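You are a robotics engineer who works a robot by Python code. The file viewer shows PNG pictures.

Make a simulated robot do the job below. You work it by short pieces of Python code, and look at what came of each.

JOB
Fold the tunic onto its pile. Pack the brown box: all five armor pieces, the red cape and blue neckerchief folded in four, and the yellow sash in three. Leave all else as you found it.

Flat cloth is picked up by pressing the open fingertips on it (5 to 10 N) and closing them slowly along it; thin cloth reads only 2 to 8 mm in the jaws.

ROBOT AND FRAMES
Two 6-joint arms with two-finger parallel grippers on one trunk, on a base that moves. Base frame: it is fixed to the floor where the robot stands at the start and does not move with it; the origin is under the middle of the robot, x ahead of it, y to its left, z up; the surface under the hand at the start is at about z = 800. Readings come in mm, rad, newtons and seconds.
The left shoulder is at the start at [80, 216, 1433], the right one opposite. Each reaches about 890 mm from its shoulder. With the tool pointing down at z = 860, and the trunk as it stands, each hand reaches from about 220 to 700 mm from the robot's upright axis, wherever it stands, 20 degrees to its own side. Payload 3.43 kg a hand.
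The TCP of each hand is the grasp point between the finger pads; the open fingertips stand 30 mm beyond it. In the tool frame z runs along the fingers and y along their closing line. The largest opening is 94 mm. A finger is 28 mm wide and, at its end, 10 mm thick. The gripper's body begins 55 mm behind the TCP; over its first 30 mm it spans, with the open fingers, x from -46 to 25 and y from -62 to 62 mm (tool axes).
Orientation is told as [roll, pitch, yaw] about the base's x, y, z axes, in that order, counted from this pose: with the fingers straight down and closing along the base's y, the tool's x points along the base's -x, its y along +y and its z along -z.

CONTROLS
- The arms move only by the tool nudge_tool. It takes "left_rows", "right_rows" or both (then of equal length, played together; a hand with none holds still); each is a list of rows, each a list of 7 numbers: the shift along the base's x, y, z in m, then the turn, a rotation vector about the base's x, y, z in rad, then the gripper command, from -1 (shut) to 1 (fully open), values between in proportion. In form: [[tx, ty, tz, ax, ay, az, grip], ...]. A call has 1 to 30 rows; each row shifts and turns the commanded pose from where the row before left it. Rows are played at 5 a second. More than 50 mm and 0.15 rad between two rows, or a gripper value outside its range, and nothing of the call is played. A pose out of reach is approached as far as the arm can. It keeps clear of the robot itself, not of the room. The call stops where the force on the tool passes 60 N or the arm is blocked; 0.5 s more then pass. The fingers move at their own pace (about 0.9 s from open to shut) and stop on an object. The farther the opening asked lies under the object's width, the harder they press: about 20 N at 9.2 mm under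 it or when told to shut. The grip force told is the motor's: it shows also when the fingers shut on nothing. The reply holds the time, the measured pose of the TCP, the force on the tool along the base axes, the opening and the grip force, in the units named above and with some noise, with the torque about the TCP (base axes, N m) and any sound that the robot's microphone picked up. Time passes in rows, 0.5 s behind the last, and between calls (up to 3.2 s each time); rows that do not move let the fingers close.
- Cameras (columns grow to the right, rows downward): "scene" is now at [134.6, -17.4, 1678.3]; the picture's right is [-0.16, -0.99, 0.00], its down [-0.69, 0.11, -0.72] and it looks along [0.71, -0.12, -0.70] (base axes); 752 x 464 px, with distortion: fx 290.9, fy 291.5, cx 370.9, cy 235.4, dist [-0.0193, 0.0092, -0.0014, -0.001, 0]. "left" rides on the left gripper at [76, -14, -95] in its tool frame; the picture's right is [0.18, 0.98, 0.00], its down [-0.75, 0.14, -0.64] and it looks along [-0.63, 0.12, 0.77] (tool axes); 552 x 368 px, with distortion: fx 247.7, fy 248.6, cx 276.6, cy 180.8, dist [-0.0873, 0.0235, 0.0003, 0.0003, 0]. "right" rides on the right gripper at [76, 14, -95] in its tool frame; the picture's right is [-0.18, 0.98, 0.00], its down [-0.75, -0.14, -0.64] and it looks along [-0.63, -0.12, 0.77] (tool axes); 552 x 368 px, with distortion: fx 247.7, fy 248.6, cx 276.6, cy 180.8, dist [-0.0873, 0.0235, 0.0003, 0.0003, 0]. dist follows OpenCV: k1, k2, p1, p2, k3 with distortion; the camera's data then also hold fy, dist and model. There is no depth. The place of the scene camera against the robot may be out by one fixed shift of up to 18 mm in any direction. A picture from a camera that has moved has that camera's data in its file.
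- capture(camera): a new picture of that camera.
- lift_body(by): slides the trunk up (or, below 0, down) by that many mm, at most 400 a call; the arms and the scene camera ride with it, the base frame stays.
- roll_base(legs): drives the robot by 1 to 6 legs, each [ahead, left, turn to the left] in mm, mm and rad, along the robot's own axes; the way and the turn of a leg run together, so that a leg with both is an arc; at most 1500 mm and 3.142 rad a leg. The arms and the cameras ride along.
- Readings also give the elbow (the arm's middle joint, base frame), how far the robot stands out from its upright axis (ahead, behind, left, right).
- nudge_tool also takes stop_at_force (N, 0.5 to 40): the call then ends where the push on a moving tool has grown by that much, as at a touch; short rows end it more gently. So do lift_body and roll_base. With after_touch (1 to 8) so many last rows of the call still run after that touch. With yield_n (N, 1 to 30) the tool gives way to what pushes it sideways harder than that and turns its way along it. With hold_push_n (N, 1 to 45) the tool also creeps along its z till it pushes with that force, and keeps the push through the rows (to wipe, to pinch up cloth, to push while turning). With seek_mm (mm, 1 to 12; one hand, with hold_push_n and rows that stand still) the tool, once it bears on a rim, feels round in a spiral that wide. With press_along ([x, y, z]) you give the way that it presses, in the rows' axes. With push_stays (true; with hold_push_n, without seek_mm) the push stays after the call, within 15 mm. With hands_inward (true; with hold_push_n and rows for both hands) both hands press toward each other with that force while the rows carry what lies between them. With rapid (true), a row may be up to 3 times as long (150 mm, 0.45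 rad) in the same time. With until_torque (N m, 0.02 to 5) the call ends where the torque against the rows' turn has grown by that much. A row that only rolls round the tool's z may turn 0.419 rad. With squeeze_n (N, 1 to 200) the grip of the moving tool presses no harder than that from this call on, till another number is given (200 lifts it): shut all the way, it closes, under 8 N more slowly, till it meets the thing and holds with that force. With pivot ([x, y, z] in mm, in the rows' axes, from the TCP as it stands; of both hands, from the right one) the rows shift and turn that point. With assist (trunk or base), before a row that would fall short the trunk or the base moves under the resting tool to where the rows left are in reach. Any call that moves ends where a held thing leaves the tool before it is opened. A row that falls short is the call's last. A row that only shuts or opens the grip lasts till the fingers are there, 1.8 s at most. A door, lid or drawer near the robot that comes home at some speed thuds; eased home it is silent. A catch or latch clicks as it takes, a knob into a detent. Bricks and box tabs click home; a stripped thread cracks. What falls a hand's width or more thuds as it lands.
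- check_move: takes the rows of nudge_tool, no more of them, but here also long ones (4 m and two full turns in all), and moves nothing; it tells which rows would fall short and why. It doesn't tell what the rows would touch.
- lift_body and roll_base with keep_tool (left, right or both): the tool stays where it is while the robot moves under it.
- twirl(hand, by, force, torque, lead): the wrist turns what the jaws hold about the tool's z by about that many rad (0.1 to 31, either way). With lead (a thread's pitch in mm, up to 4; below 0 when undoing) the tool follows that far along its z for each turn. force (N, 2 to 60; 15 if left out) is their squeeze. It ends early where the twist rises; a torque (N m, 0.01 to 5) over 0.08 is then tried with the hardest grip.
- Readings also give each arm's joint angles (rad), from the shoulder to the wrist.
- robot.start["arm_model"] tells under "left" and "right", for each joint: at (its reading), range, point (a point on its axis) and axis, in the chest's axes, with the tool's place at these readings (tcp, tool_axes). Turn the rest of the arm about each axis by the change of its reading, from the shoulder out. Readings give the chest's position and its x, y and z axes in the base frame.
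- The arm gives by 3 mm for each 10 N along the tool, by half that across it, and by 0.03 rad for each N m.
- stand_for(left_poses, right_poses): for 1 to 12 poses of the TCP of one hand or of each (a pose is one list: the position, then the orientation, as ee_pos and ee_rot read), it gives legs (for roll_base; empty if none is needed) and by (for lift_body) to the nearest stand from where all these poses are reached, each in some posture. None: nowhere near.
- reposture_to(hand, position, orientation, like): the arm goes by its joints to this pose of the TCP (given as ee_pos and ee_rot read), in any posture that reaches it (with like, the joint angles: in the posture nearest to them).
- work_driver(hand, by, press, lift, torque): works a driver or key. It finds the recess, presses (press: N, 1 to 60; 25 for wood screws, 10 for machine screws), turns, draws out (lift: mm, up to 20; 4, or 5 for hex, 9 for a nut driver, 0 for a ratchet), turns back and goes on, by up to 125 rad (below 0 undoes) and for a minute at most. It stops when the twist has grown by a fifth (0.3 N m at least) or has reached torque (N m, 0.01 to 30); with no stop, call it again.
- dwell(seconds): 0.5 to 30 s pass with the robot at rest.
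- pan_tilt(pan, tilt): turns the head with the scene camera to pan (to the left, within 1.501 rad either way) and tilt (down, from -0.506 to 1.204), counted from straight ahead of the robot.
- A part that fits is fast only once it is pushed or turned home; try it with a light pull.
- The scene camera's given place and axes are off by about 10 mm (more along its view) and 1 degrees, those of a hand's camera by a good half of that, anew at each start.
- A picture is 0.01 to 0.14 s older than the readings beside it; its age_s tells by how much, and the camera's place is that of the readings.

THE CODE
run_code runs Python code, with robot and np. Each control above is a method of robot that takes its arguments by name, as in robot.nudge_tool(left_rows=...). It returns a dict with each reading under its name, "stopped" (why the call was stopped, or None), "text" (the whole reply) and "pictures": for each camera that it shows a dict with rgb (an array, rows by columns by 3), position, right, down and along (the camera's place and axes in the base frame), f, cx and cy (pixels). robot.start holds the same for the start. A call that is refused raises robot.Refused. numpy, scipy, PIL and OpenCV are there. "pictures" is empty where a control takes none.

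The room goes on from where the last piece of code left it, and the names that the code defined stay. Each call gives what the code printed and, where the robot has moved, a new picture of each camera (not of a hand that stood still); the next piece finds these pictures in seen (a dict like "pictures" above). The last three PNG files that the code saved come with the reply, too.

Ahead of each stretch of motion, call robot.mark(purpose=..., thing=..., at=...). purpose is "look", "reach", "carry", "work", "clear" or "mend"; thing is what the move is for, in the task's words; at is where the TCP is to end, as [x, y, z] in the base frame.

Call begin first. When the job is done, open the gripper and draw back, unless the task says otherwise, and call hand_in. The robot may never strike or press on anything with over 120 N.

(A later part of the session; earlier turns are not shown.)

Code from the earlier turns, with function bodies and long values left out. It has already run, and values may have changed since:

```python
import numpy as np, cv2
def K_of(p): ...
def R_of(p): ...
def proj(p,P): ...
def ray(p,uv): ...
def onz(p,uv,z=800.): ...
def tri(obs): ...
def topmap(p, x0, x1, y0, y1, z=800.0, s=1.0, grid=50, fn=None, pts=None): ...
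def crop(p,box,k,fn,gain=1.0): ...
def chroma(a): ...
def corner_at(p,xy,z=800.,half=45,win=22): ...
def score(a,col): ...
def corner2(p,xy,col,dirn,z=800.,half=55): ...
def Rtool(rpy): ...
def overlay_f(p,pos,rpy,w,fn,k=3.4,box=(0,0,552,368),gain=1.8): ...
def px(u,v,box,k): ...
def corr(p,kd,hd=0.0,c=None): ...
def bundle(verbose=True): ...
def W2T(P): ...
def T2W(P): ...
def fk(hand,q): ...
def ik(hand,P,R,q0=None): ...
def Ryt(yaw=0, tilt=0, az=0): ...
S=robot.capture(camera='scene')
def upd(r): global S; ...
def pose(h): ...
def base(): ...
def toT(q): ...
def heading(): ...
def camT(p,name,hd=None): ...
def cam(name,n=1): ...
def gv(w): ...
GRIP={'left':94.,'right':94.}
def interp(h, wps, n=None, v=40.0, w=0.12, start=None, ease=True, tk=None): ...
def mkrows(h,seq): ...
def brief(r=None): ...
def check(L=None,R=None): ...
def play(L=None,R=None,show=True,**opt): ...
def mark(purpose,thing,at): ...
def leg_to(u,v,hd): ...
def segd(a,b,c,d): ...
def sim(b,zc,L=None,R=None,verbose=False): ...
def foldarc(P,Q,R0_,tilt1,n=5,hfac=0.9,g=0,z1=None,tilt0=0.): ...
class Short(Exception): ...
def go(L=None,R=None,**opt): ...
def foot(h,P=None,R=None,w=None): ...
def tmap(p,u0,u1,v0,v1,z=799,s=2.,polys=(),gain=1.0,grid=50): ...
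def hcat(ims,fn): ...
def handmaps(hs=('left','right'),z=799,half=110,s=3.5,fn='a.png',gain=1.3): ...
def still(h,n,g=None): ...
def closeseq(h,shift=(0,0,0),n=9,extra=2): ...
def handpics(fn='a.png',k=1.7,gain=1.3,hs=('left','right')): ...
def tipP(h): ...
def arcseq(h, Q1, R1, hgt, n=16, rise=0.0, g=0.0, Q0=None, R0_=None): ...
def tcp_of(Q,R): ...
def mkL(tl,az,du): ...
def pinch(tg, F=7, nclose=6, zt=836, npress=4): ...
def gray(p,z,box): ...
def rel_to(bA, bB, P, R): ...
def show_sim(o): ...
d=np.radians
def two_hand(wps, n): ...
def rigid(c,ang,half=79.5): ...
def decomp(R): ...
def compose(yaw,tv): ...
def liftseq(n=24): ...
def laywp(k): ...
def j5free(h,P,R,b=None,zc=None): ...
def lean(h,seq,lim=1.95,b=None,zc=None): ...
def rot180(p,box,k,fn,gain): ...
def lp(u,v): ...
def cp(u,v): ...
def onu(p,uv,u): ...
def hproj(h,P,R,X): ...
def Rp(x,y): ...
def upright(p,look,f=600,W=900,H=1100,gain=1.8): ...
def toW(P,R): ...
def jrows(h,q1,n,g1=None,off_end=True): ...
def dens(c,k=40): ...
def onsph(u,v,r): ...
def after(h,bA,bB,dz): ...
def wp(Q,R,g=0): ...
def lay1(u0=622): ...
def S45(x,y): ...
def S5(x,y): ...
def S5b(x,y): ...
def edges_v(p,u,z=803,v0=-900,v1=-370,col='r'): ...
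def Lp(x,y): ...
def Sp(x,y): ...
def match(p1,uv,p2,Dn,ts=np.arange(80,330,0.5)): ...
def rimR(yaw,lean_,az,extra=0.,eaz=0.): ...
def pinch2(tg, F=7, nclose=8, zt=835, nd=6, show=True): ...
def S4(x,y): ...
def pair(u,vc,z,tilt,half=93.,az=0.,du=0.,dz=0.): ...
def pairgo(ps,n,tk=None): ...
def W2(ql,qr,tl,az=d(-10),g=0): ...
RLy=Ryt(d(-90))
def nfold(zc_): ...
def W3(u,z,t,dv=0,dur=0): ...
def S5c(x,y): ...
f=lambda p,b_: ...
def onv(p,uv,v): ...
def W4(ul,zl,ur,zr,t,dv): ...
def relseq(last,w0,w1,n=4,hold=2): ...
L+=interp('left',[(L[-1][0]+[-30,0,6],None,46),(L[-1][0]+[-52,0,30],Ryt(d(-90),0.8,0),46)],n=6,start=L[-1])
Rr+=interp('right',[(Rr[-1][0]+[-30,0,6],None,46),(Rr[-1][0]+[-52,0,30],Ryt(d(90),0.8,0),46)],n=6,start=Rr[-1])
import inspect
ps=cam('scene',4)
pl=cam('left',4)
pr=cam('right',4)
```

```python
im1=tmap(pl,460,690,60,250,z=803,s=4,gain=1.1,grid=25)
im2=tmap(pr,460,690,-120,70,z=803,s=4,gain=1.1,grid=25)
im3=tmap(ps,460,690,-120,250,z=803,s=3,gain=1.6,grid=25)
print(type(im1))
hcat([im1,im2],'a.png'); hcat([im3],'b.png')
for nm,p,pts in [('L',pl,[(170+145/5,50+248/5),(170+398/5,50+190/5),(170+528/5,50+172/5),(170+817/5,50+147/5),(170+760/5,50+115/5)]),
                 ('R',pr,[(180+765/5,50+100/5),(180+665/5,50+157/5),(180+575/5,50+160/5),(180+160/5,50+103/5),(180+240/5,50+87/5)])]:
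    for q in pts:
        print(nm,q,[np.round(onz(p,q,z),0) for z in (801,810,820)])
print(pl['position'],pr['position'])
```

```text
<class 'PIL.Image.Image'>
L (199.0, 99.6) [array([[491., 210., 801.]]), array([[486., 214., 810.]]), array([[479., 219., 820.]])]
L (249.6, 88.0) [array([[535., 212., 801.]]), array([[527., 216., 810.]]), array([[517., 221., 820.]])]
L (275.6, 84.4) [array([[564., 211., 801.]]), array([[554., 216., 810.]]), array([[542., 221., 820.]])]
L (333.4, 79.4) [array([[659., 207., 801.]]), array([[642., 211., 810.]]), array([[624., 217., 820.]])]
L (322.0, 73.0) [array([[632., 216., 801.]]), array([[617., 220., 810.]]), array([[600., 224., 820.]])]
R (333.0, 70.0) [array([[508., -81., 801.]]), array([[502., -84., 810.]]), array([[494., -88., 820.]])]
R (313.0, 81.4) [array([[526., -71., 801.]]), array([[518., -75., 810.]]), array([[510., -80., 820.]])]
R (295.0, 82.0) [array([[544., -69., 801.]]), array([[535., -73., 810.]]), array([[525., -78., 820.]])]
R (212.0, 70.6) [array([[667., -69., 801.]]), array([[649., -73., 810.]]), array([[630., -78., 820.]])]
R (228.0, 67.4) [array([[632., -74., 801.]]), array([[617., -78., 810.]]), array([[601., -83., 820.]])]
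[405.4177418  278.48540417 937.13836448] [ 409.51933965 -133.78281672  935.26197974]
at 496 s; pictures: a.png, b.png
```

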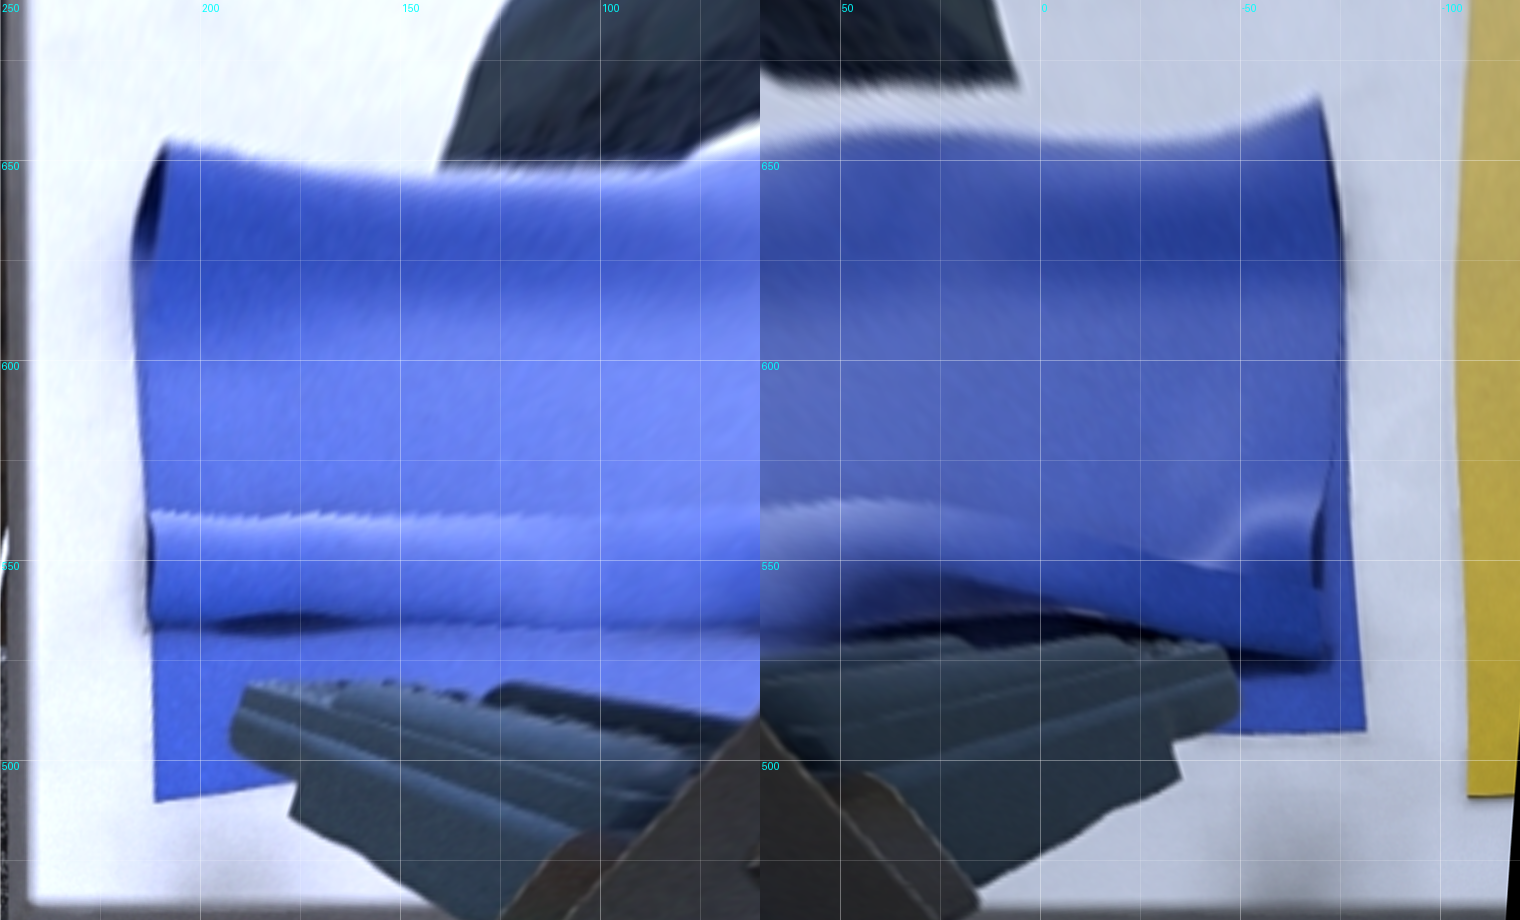

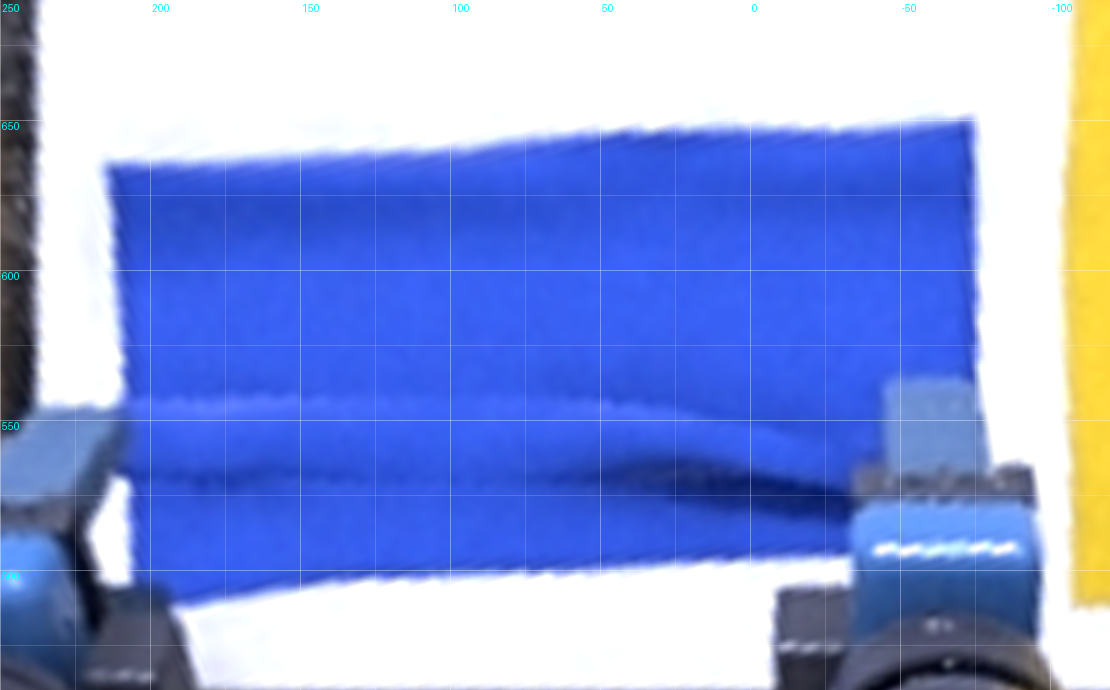

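```python
print(np.round(RLy,2) if not callable(RLy) else 'callable', GRIP)
RL=Ryt(d(-90),-0.035,0); RR=Ryt(d(90),-0.035,0)
print(np.round(RL,3)); print(np.round(RR,3)); print(np.round(pose('left')[1],2)); print(np.round(pose('right')[1],2))
print(wp(np.array([500,0,800.]),RL,5))
t=interp('left',[(np.array([580,150,850.]),RL,4)],n=8); print(t[0],t[-1])
```

```text
[[-0.  1.  0.]
 [ 1.  0.  0.]
 [ 0.  0. -1.]] {'left': np.float64(46.0), 'right': np.float64(46.0)}
[[-0.     0.999 -0.035]
 [ 1.     0.     0.   ]
 [ 0.    -0.035 -0.999]]
[[-0.    -0.999 -0.035]
 [-1.     0.     0.   ]
 [ 0.     0.035 -0.999]]
[[-0.    0.69  0.72]
 [ 1.    0.   -0.  ]
 [-0.    0.72 -0.69]]
[[ 0.   -0.7   0.72]
 [-1.   -0.    0.  ]
 [-0.   -0.72 -0.7 ]]
(array([500.7698428 ,   0.        , 821.98652638]), array([[-2.21908616e-16,  9.99387563e-01, -3.49928546e-02],
       [ 1.00000000e+00,  2.22044605e-16,  0.00000000e+00],
       [ 7.76997458e-18, -3.49928546e-02, -9.99387563e-01]]), 5)
(array([488.19302456, 195.63698957, 875.78550725]), array([[-8.55143982e-04,  7.33787324e-01,  6.79378711e-01],
       [ 9.99992785e-01,  3.14207370e-03, -2.13500367e-03],
       [-3.70129661e-03,  6.79371983e-01, -7.33784716e-01]]), np.float64(42.95652173913044)) (array([580., 150., 850.]), array([[-3.31765865e-16,  9.99387563e-01, -3.49928546e-02],
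       [ 1.00000000e+00,  3.34367950e-16,  6.93889390e-17],
       [ 7.97972799e-17, -3.49928546e-02, -9.99387563e-01]]), np.float64(4.0))
at 496 s; pictures: none, as the robot has not moved
```

```python
L=interp('left',[(np.array([555,162,872.]),Ryt(d(-90),0.2,0),14),(np.array([580,150,849.]),RL,4)],n=10)
Rr=interp('right',[(np.array([553,-22,874.]),Ryt(d(90),0.2,0),14),(np.array([577,-10,849.]),RR,4)],n=10)
print(check(L,Rr))
mark('mend','blue neckerchief',Rr[-1][0]); go(L,Rr)
pl=cam('left',3); pr=cam('right',3); ps=cam('scene',3)
handpics('a.png',k=1.7,gain=1.2)
```

```text
every row is in reach
t=499.3 stopped=None base=[134.394, -82.59, 0.27] chest z=1335.1
 left: P=[580.2, 150.3, 849.8] z=[-0.04, -0.0, -1.0] y=[1.0, -0.0, -0.04] F=[-1.5, 0.6, -1.1] w=4.4 gf=0.0 q=[-0.264, 0.229, 0.0, 1.66, 0.003, -1.927, -1.574]
 right: P=[576.8, -9.6, 848.7] z=[-0.03, -0.0, -1.0] y=[-1.0, -0.0, 0.03] F=[2.5, -0.1, -0.3] w=4.8 gf=0.1 q=[-0.421, 0.159, 0.0, 1.751, 0.023, -1.937, -0.88]
 left joints allow a turn about the tool's z of: [1.396, -4.538] | right joints allow a turn about the tool's z of: [3.84, -2.094]
at 499 s; pictures: scene, right, left, a.png
```

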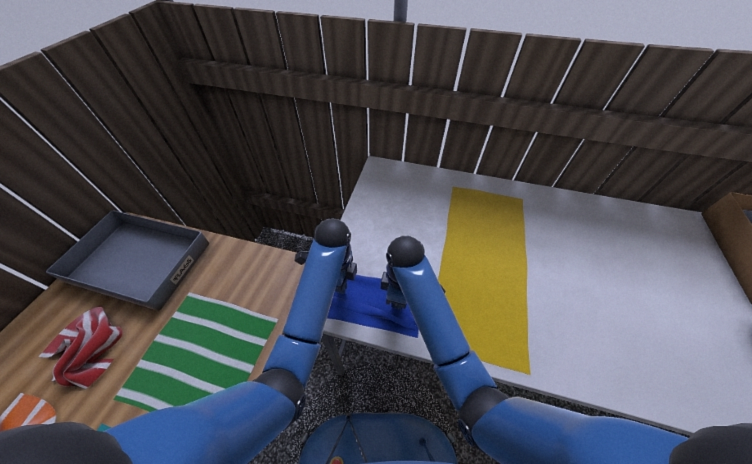

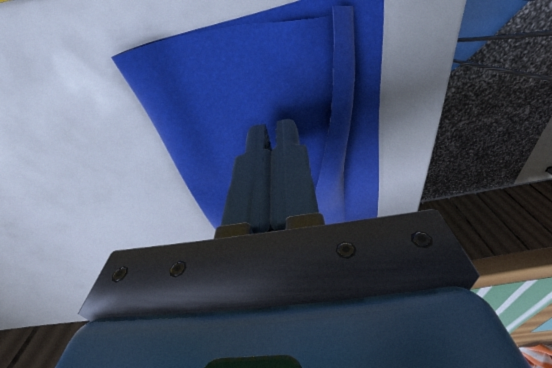

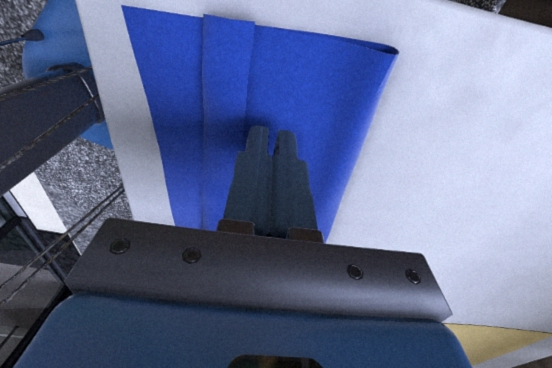

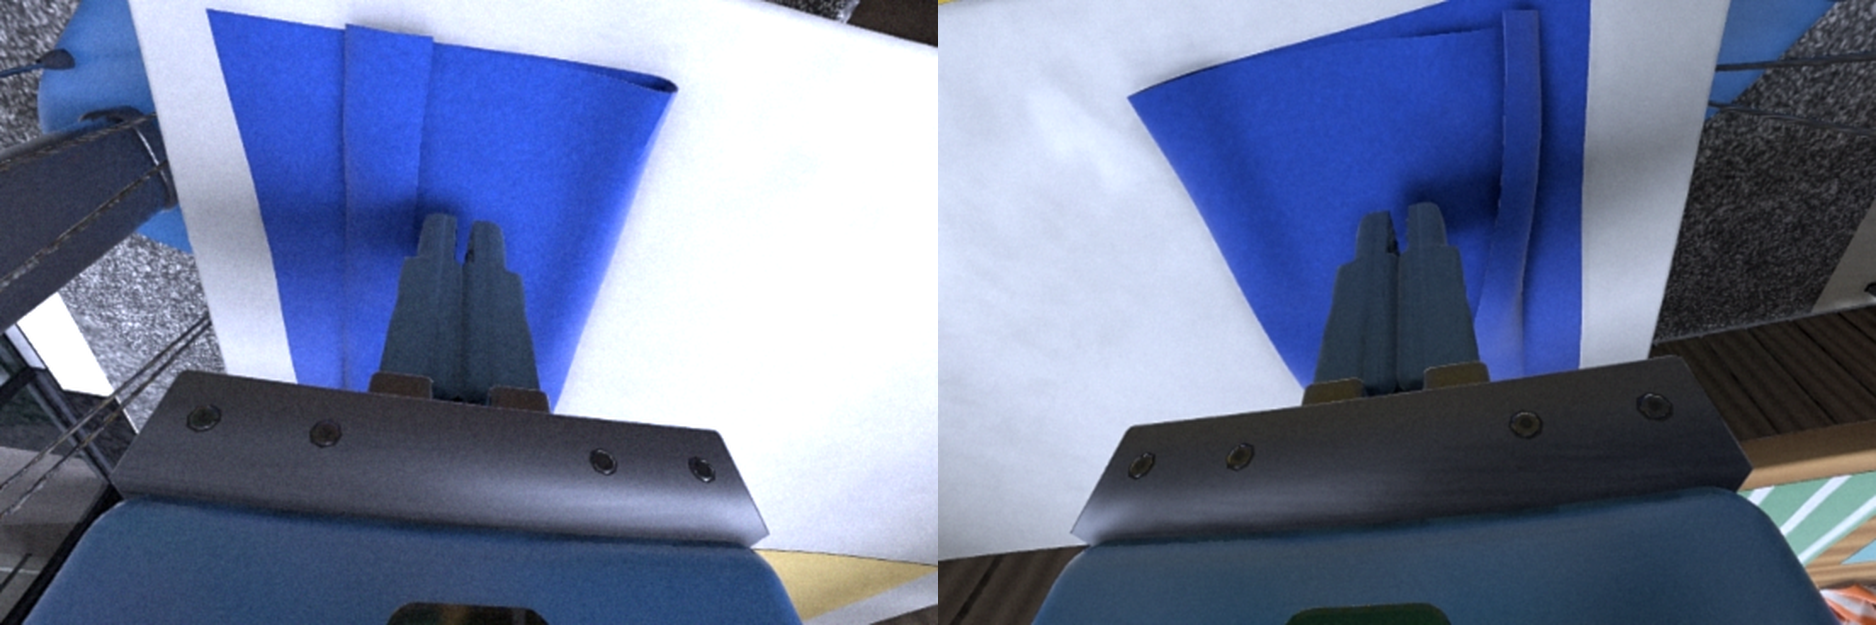

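```python
handmaps(('left','right'),z=803,half=100,s=4.5,fn='a.png',gain=1.3)
```

```text
at 499 s; pictures: a.png
```

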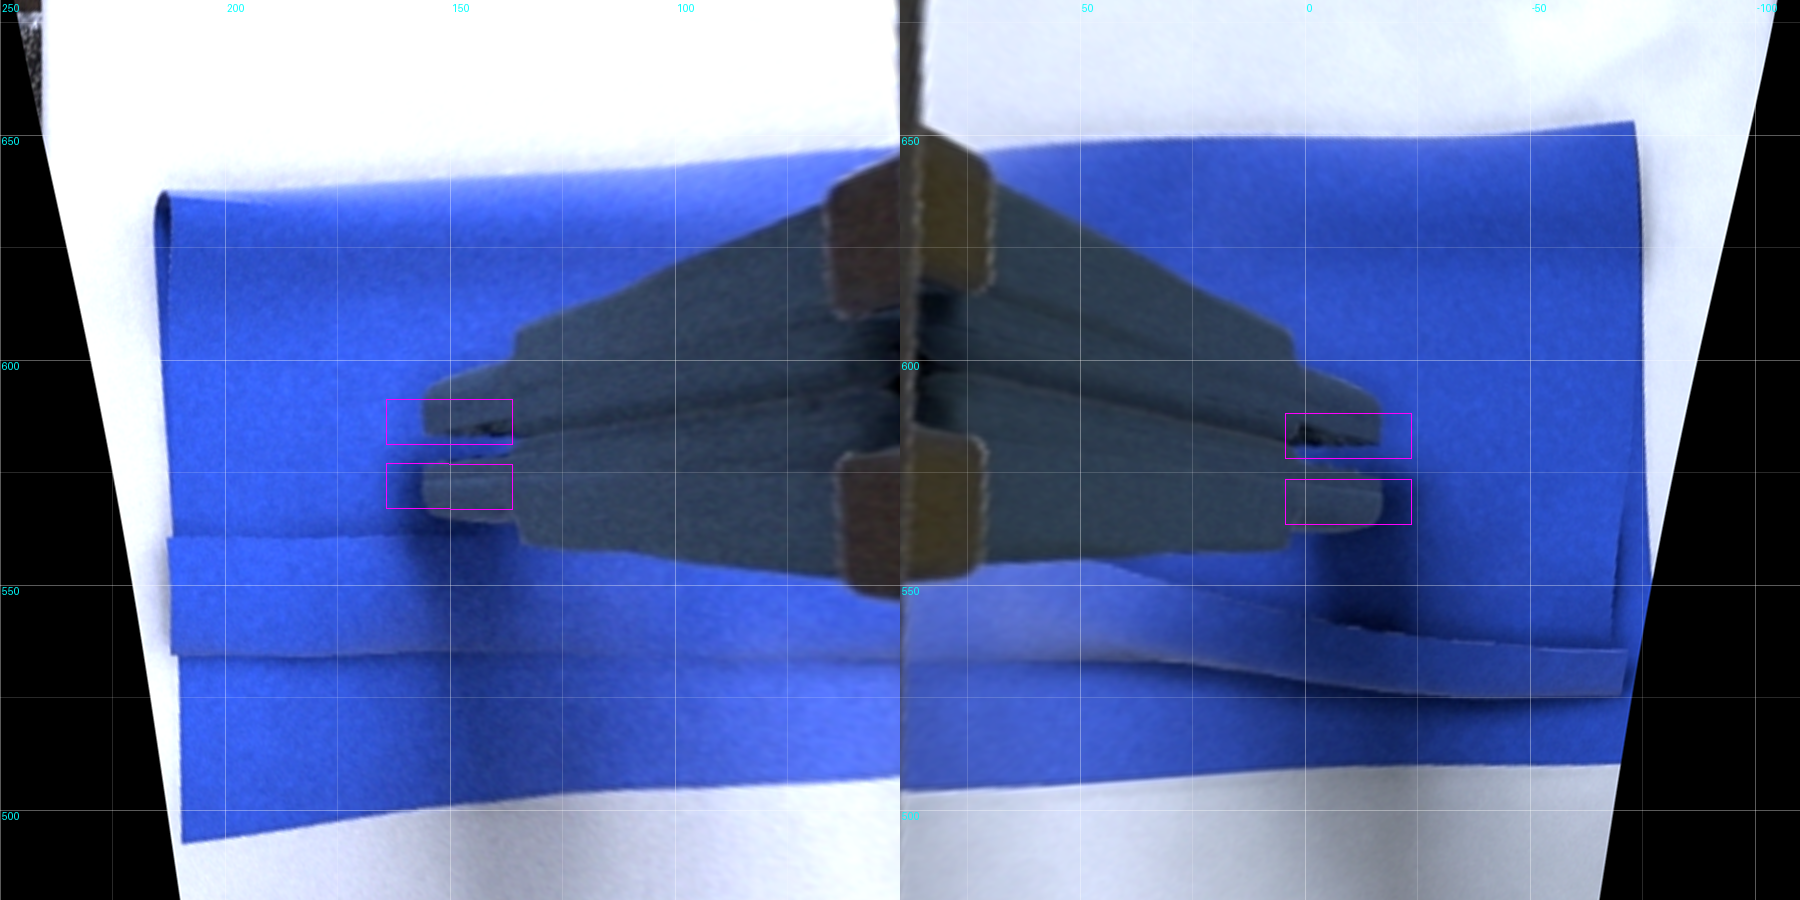

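```python
PL=np.array([580,148,834.5]); PR=np.array([578,0,834.5])
L=interp('left',[(PL,RL,4)],n=4); Rr=interp('right',[(PR,RR,4)],n=4)
print(check(L,Rr))
mark('mend','blue neckerchief',PR); go(L,Rr,show=False)
go(still('left',4),still('right',4),hold_push_n=4)
def spread(h,w1=92,n=11):
    P,R=pose(h)[:2]
    w0=float(GRIP[h]); out=[]
    for i in range(1,n+1):
        w=w0+(w1-w0)*i/n
        out.append((P+np.array([-(w-w0)/2,0,0.035*(w-w0)/2]),R,w))
    return out+[out[-1]]
print(pose('left')[0],pose('right')[0])
```

```text
every row is in reach
t=502.3 stopped=None base=[134.388, -82.49, 0.27] chest z=1335.1
 left: P=[580.1, 147.8, 831.8] z=[-0.03, -0.0, -1.0] y=[1.0, 0.0, -0.03] F=[-0.1, 1.5, 4.1] w=4.4 gf=0.0 q=[-0.269, 0.218, 0.0, 1.616, 0.002, -1.868, -1.567]
 right: P=[577.5, 0.3, 831.6] z=[-0.03, -0.0, -1.0] y=[-1.0, -0.0, 0.03] F=[1.8, -1.5, 4.8] w=3.4 gf=0.0 q=[-0.436, 0.169, 0.0, 1.681, 0.023, -1.876, -0.864]
 left joints allow a turn about the tool's z of: [1.396, -4.538] | right joints allow a turn about the tool's z of: [3.84, -2.094]
[580.0841539  147.75004026 831.8       ] [5.77519377e+02 3.30971216e-01 8.31600000e+02]
at 502 s; pictures: scene, right, left
```

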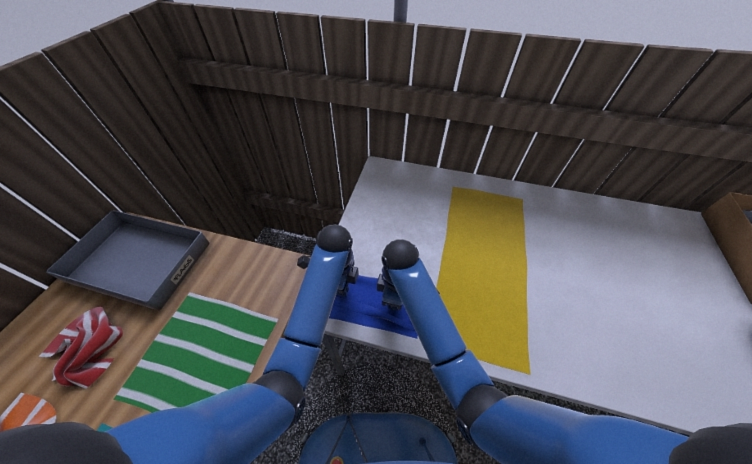

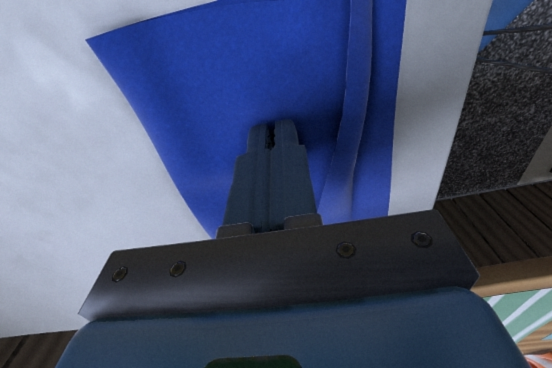

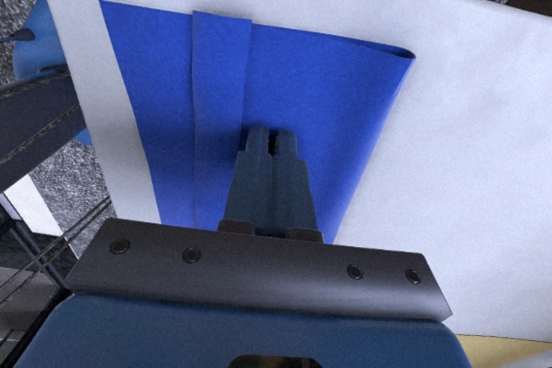

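```python
L=spread('left'); Rr=spread('right')
mark('mend','blue neckerchief',Rr[-1][0]); go(L,Rr,hold_push_n=4)
handmaps(('left','right'),z=803,half=110,s=4,fn='a.png',gain=1.3)
```

```text
t=504.9 stopped=None base=[134.494, -82.584, 0.27] chest z=1335.1
 left: P=[537.1, 147.1, 832.7] z=[-0.02, 0.0, -1.0] y=[1.0, 0.0, -0.02] F=[0.2, 1.2, 4.4] w=92.5 gf=0.1 q=[-0.274, 0.096, 0.0, 1.778, -0.003, -1.897, -1.562]
 right: P=[533.9, 0.3, 832.8] z=[-0.03, -0.0, -1.0] y=[-1.0, 0.0, 0.03] F=[2.6, -0.3, 3.2] w=92.1 gf=0.8 q=[-0.515, 0.082, 0.0, 1.796, 0.019, -1.901, -0.778]
 left joints allow a turn about the tool's z of: [1.396, -4.538] | right joints allow a turn about the tool's z of: [3.665, -2.094]
at 505 s; pictures: scene, right, left, a.png
```

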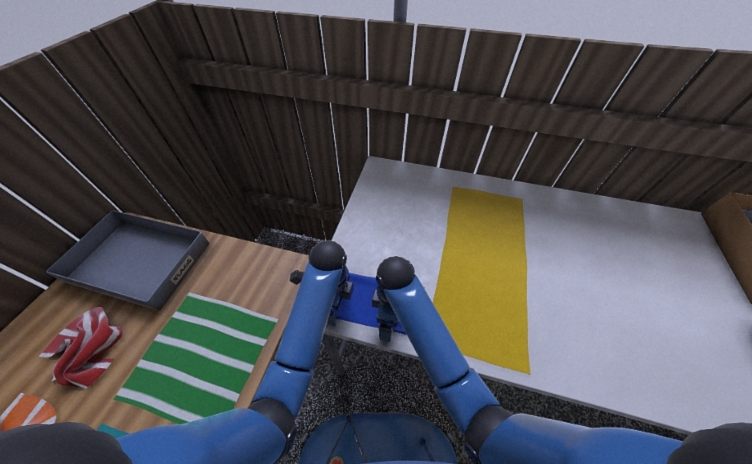

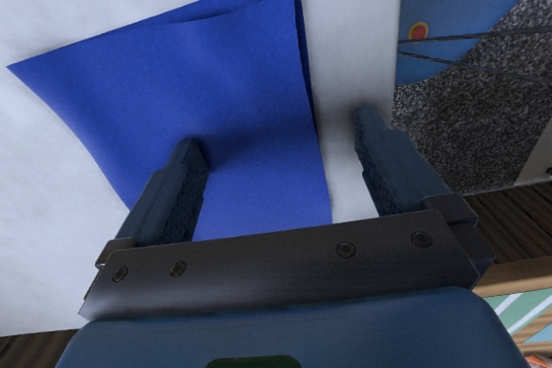

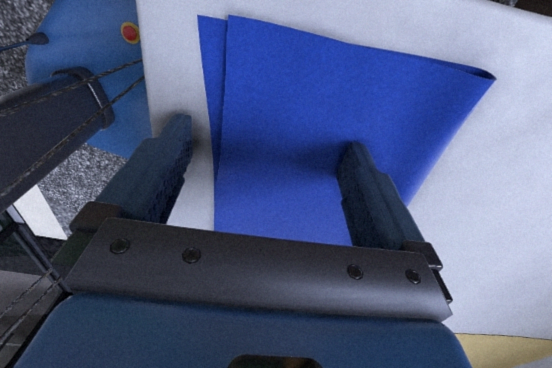

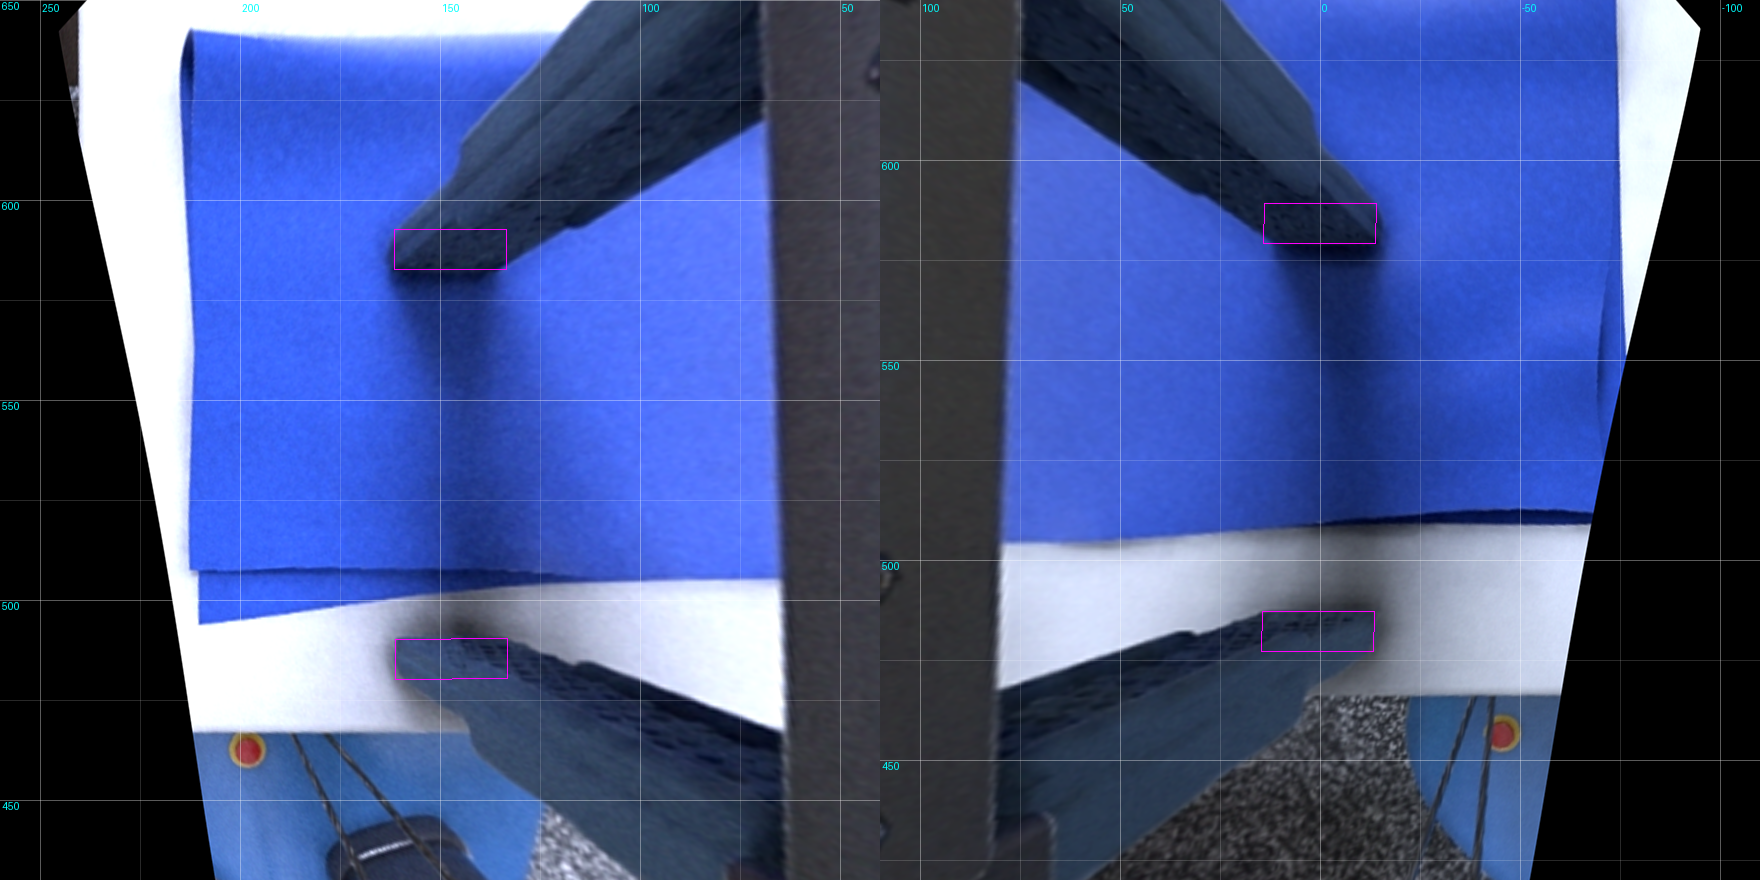

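```python
bA=base(); bB=np.array([230,-330,d(45)])
print(bA)
def relpose(bFrom,bTo,P,R):
    # pose P,R given while base at bFrom -> same pose relative to the base when it is at bTo
    a=bTo[2]-bFrom[2]; c,s=np.cos(a),np.sin(a); Z=np.array([[c,-s,0],[s,c,0],[0,0,1]])
    return Z@(np.array(P,float)-np.array([bFrom[0],bFrom[1],0]))+np.array([bTo[0],bTo[1],0]), Z@R
R0=Ryt(0,0,0); R180=Ryt(d(180),0,0)
hl=relpose(bB,bA,[520,-62,885],R0); hr=relpose(bB,bA,[640,-56,885],R180)
print(hl[0],hr[0])
PL,RLc=pose('left')[:2]; PR,RRc=pose('right')[:2]
L=interp('left',[(PL+[0,0,25],RLc,90),(hl[0],hl[1],48)],n=14)
Rr=interp('right',[(PR+[0,0,25],RRc,90),(hr[0],hr[1],48)],n=14)
print(check(L,Rr))
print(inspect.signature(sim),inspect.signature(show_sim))
for x,y in zip(L,Rr): print(np.round(x[0]),np.round(y[0]),round(float(np.linalg.norm(x[0]-y[0]))))
print(leg_to(*bB))
```

```text
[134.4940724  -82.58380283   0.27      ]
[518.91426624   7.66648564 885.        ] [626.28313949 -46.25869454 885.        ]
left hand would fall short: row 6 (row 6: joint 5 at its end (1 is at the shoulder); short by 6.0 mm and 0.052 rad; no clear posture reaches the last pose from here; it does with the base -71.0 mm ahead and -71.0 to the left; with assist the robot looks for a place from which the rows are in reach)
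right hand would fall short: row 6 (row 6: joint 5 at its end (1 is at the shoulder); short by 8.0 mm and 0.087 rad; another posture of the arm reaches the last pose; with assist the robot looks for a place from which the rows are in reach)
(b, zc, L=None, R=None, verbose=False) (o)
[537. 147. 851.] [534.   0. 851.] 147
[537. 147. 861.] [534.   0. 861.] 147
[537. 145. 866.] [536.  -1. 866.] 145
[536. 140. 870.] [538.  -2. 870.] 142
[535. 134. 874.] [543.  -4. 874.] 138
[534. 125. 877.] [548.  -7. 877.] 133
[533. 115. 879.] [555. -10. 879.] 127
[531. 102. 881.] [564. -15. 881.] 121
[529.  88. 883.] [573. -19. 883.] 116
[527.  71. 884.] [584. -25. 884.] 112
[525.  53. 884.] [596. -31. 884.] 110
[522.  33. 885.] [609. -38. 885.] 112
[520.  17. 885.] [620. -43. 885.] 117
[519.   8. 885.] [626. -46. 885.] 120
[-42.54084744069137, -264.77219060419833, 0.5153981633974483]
at 505 s; pictures: scene
```

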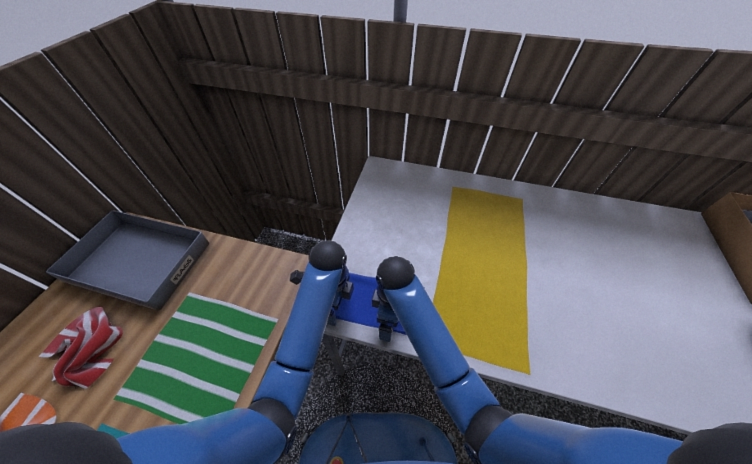

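```python
mark('reach','blue neckerchief',[640,-56,885])
upd(robot.lift_body(by=70))
PL,RLc=pose('left')[:2]; PR,RRc=pose('right')[:2]
print(PL,PR)
hl=relpose(bB,bA,[520,-62,895],R0); hr=relpose(bB,bA,[640,-56,895],R180)
L=interp('left',[(np.array([522,85,898.]),Ryt(d(-60),0,0),66),(hl[0],hl[1],48)],n=12)
Rr=interp('right',[(np.array([592,-28,898.]),Ryt(d(120),0,0),66),(hr[0],hr[1],48)],n=12)
c=check(L,Rr); print(c)
print([round(float(np.linalg.norm(x[0]-y[0]))) for x,y in zip(L,Rr)])
if c.startswith('every'):
    go(L,Rr,show=False)
    upd(robot.roll_base(legs=[leg_to(*bB)])); brief()
    handmaps(('left','right'),z=802,half=110,s=4,fn='a.png',gain=1.3)
```

```text
[535.16900724 146.65477723 898.9       ] [ 5.33508607e+02 -8.10144260e-01  9.00900000e+02]
every row is in reach
[145, 142, 139, 137, 135, 132, 130, 127, 125, 123, 121, 120]
t=512.3 stopped=None base=[229.218, -331.953, 0.771] chest z=1405.4
 left: P=[523.9, -68.7, 896.2] z=[0.0, 0.0, -1.0] y=[0.01, 1.0, 0.0] F=[-1.4, 0.6, -0.8] w=47.9 gf=0.0 q=[-0.641, 0.099, 0.0, 1.752, -0.005, -1.848, -0.145]
 right: P=[643.8, -64.5, 894.5] z=[-0.0, -0.0, -1.0] y=[-0.01, -1.0, 0.0] F=[1.5, 0.6, 1.1] w=48.6 gf=0.2 q=[-0.288, 0.185, 0.0, 1.639, 0.0, -1.827, -2.073]
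at 512 s; pictures: scene, right, left, a.png
```

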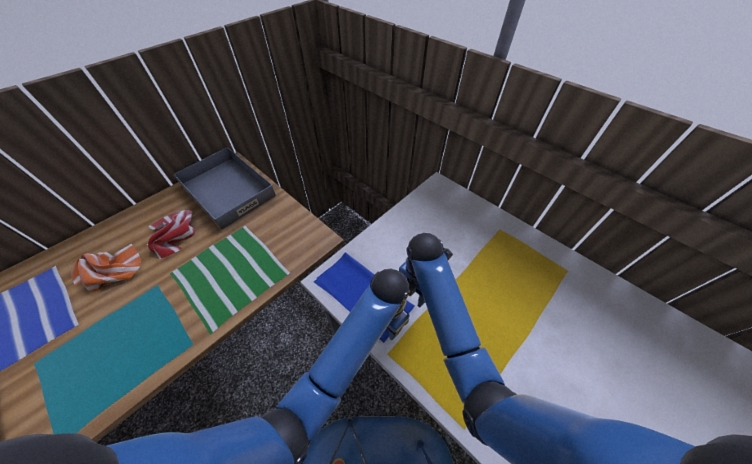

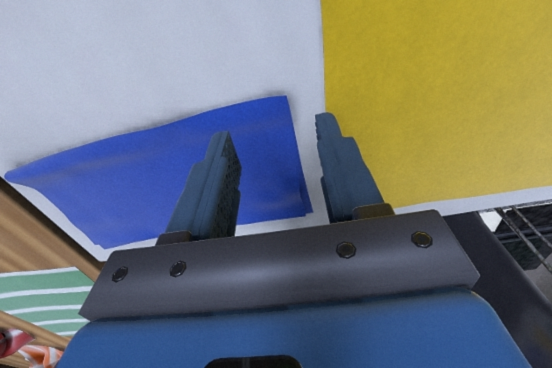

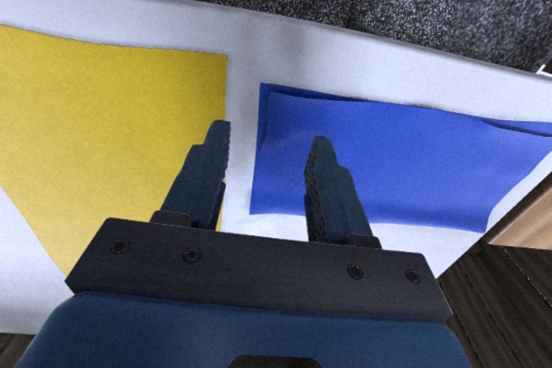

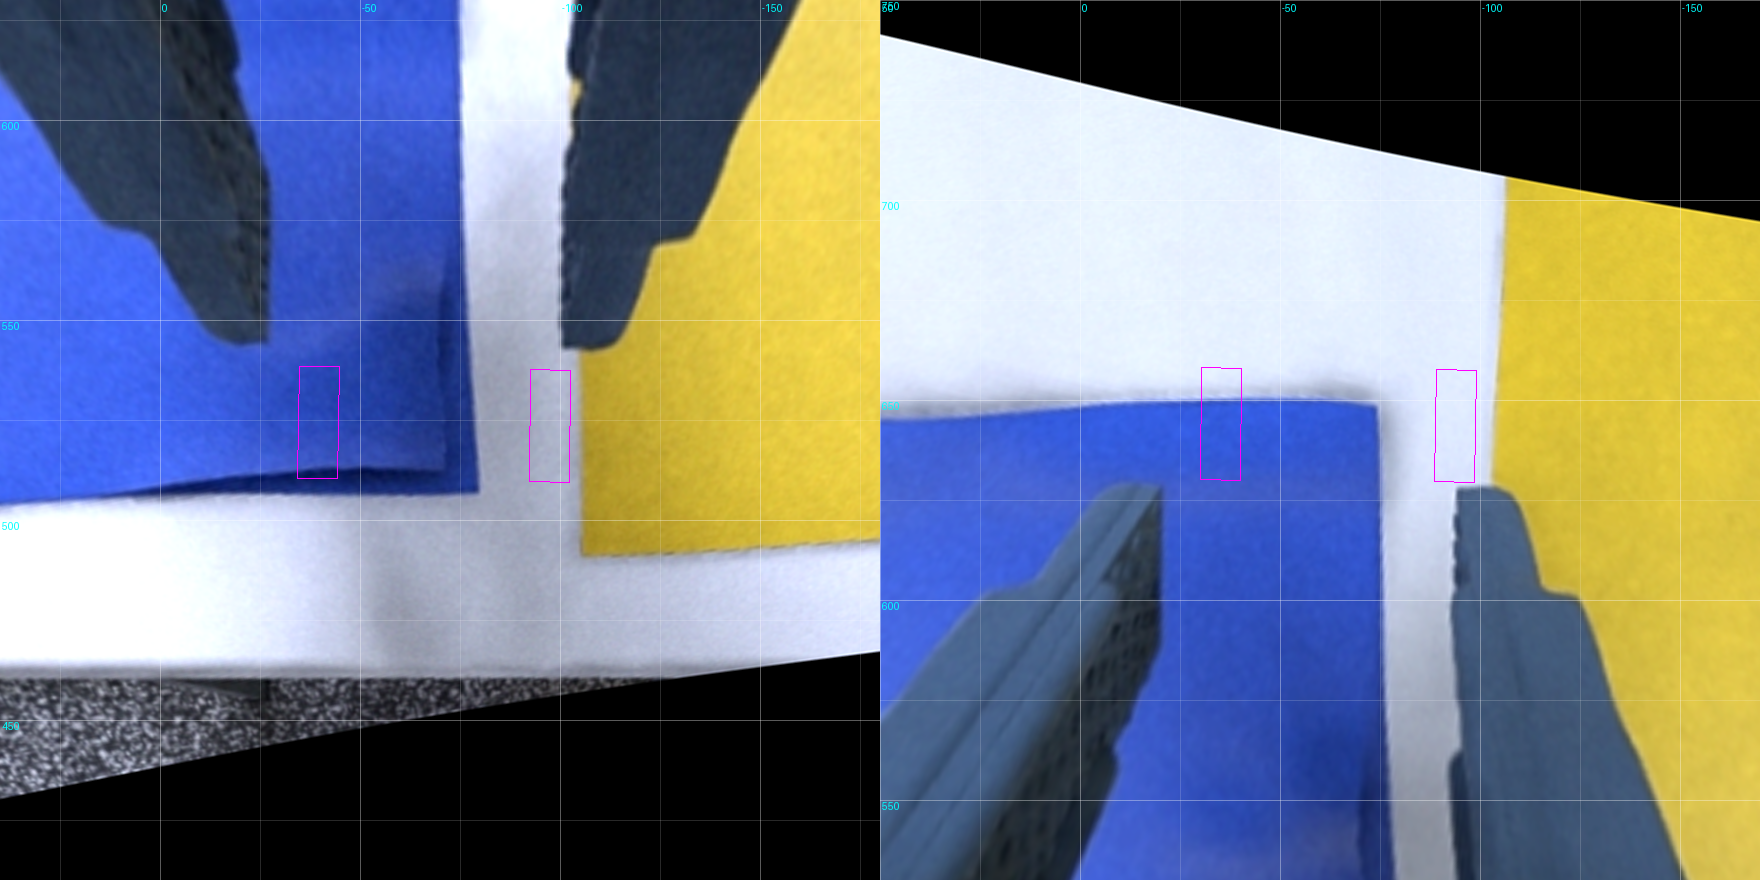

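```python
L=interp('left',[(np.array([521,-59,835.]),R0,48)],n=6); Rr=interp('right',[(np.array([634,-55,835.]),R180,48)],n=6)
c=check(L,Rr); print(c)
if c.startswith('every'):
    mark('reach','blue neckerchief',[634,-55,832])
    pinch2({'left':((521,-59),R0,48,(0,20)),'right':((634,-55),R180,48,(0,20))},F=10,nclose=12)
    handpics('a.png',k=1.7,gain=1.3)
```

```text
every row is in reach
pressed {'left': (831.4, 8.8), 'right': (830.9, 14.8)}
t=518.2 stopped=None base=[229.206, -331.753, 0.771] chest z=1405.4
 left: P=[522.0, -40.1, 831.7] z=[0.01, 0.0, -1.0] y=[0.0, 1.0, 0.0] F=[-0.5, -3.5, 9.2] w=10.5 gf=20.7 q=[-0.564, 0.099, 0.0, 1.548, 0.0, -1.641, -0.206]
 right: P=[633.9, -35.3, 831.6] z=[0.01, 0.0, -1.0] y=[-0.0, -1.0, -0.0] F=[1.3, -1.4, 9.2] w=9.5 gf=20.0 q=[-0.339, 0.239, 0.0, 1.367, -0.002, -1.599, -2.032]
 left joints allow a turn about the tool's z of: [2.793, -2.793] | right joints allow a turn about the tool's z of: [2.618, -0.873]
at 518 s; pictures: scene, right, left, a.png
```

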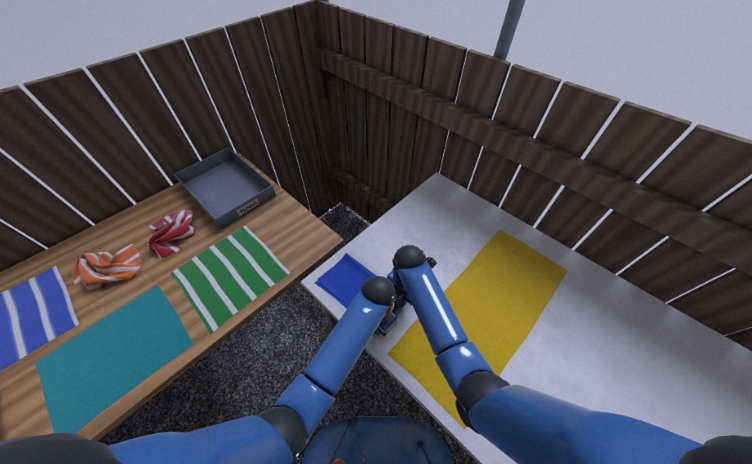

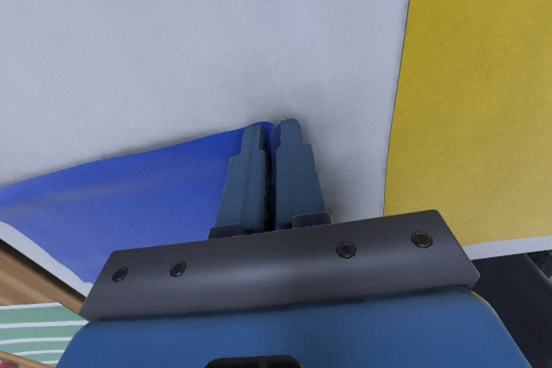

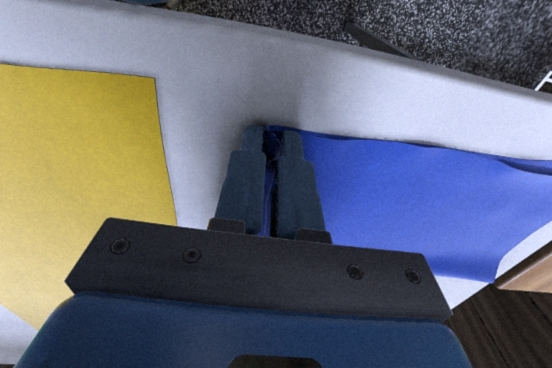

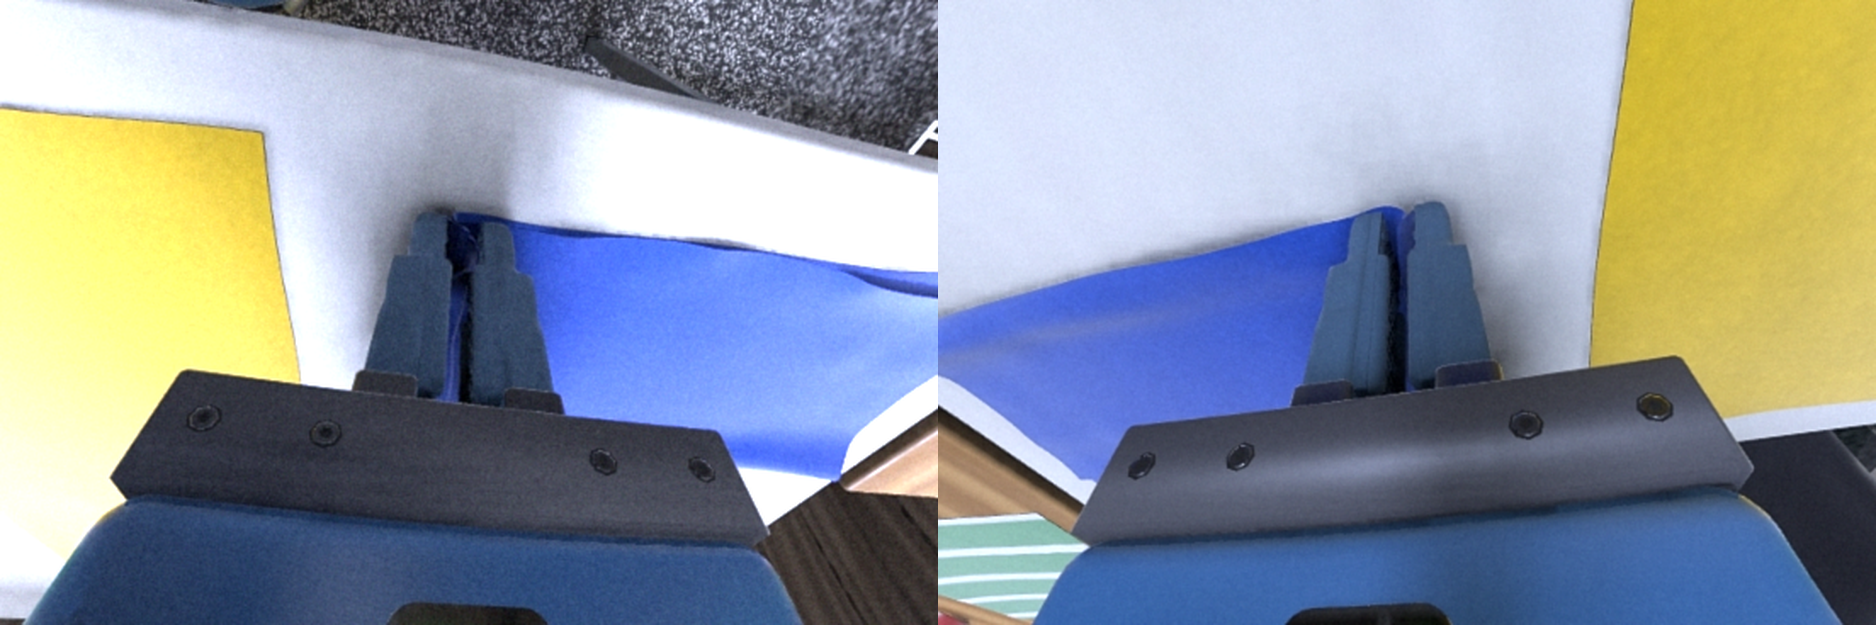

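```python
bX=np.array([296,-995,d(-12)])
pp=pair(900,-1205,1100,0.6,half=56.5); print(pp)
path=[(895,1190,0.8),(895,1105,0.65),(925,1072,0.6),(985,1030,0.6),(1075,945,0.55),(1030,900,0.38),(972,836,0.15),(945,838,0.15)]
for zc in (1405,1350,1300):
  for az in (0,d(-10)):
    print('chest',zc,'az',az)
    for u,z,t in path:
        l,r=pair(u,-1205,z,t,half=56.5,az=az)
        o=sim(bX,zc,l[:2],r[:2]); print((u,z,t),end=' '); show_sim(o)
```

```text
((array([  887.57786559, -1148.5       ,  1118.15738353]), array([[-1.83261321e-16,  8.25335615e-01,  5.64642473e-01],
       [ 1.00000000e+00,  2.22044605e-16,  0.00000000e+00],
       [-1.25375815e-16,  5.64642473e-01, -8.25335615e-01]]), 0), (array([  887.57786559, -1261.5       ,  1118.15738353]), array([[-1.83261321e-16, -8.25335615e-01,  5.64642473e-01],
       [-1.00000000e+00,  2.22044605e-16,  0.00000000e+00],
       [-1.25375815e-16, -5.64642473e-01, -8.25335615e-01]]), 0))
chest 1405 az 0
Traceback (most recent call last):
  File "code172", line 9, in <module>
    o=sim(bX,zc,l[:2],r[:2]); print((u,z,t),end=' '); show_sim(o)
  File "code11", line 106, in sim
    q[h],err=ik(h,(np.array(P)-o)@Rb,Rb.T@Rr,q[h]); tcp,Rt,pts=fk(h,q[h]); ch[h]=[pts[1],pts[3],pts[5],tcp-50*Rt[:,2]]
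                                     ~~~~^~~
ValueError: matmul: Input operand 1 does not have enough dimensions (has 0, gufunc core with signature (n?,k),(k,m?)->(n?,m?) requires 1)
at 518 s; pictures: none, as the robot has not moved
```

```python
for zc in (1405,1330):
  for az in (0,d(-10)):
    print('chest',zc,'az',az)
    ps_=[pair(u,-1205,z,t,half=56.5,az=az) for u,z,t in path]
    o=sim(bX,zc,[p[0] for p in ps_],[p[1] for p in ps_]); show_sim(o)
```

```text
chest 1405 az 0
err 22.5 12.4 elbow 0.22 1.84 0.03 2.08 j5 -1.8 -1.77 col 277.0 323.0 gap 113.0
chest 1405 az -0.17453292519943295
err 20.6 12.5 elbow 0.22 1.92 0.03 2.08 j5 -1.77 -1.78 col 278.0 317.0 gap 112.0
chest 1330 az 0
err 0.0 0.0 elbow 0.43 1.85 0.67 2.1 j5 -1.94 -1.97 col 300.0 357.0 gap 113.0
chest 1330 az -0.17453292519943295
err 0.0 0.0 elbow 0.5 1.93 0.67 2.09 j5 -1.93 -1.97 col 302.0 349.0 gap 112.0
at 518 s; pictures: none, as the robot has not moved
```

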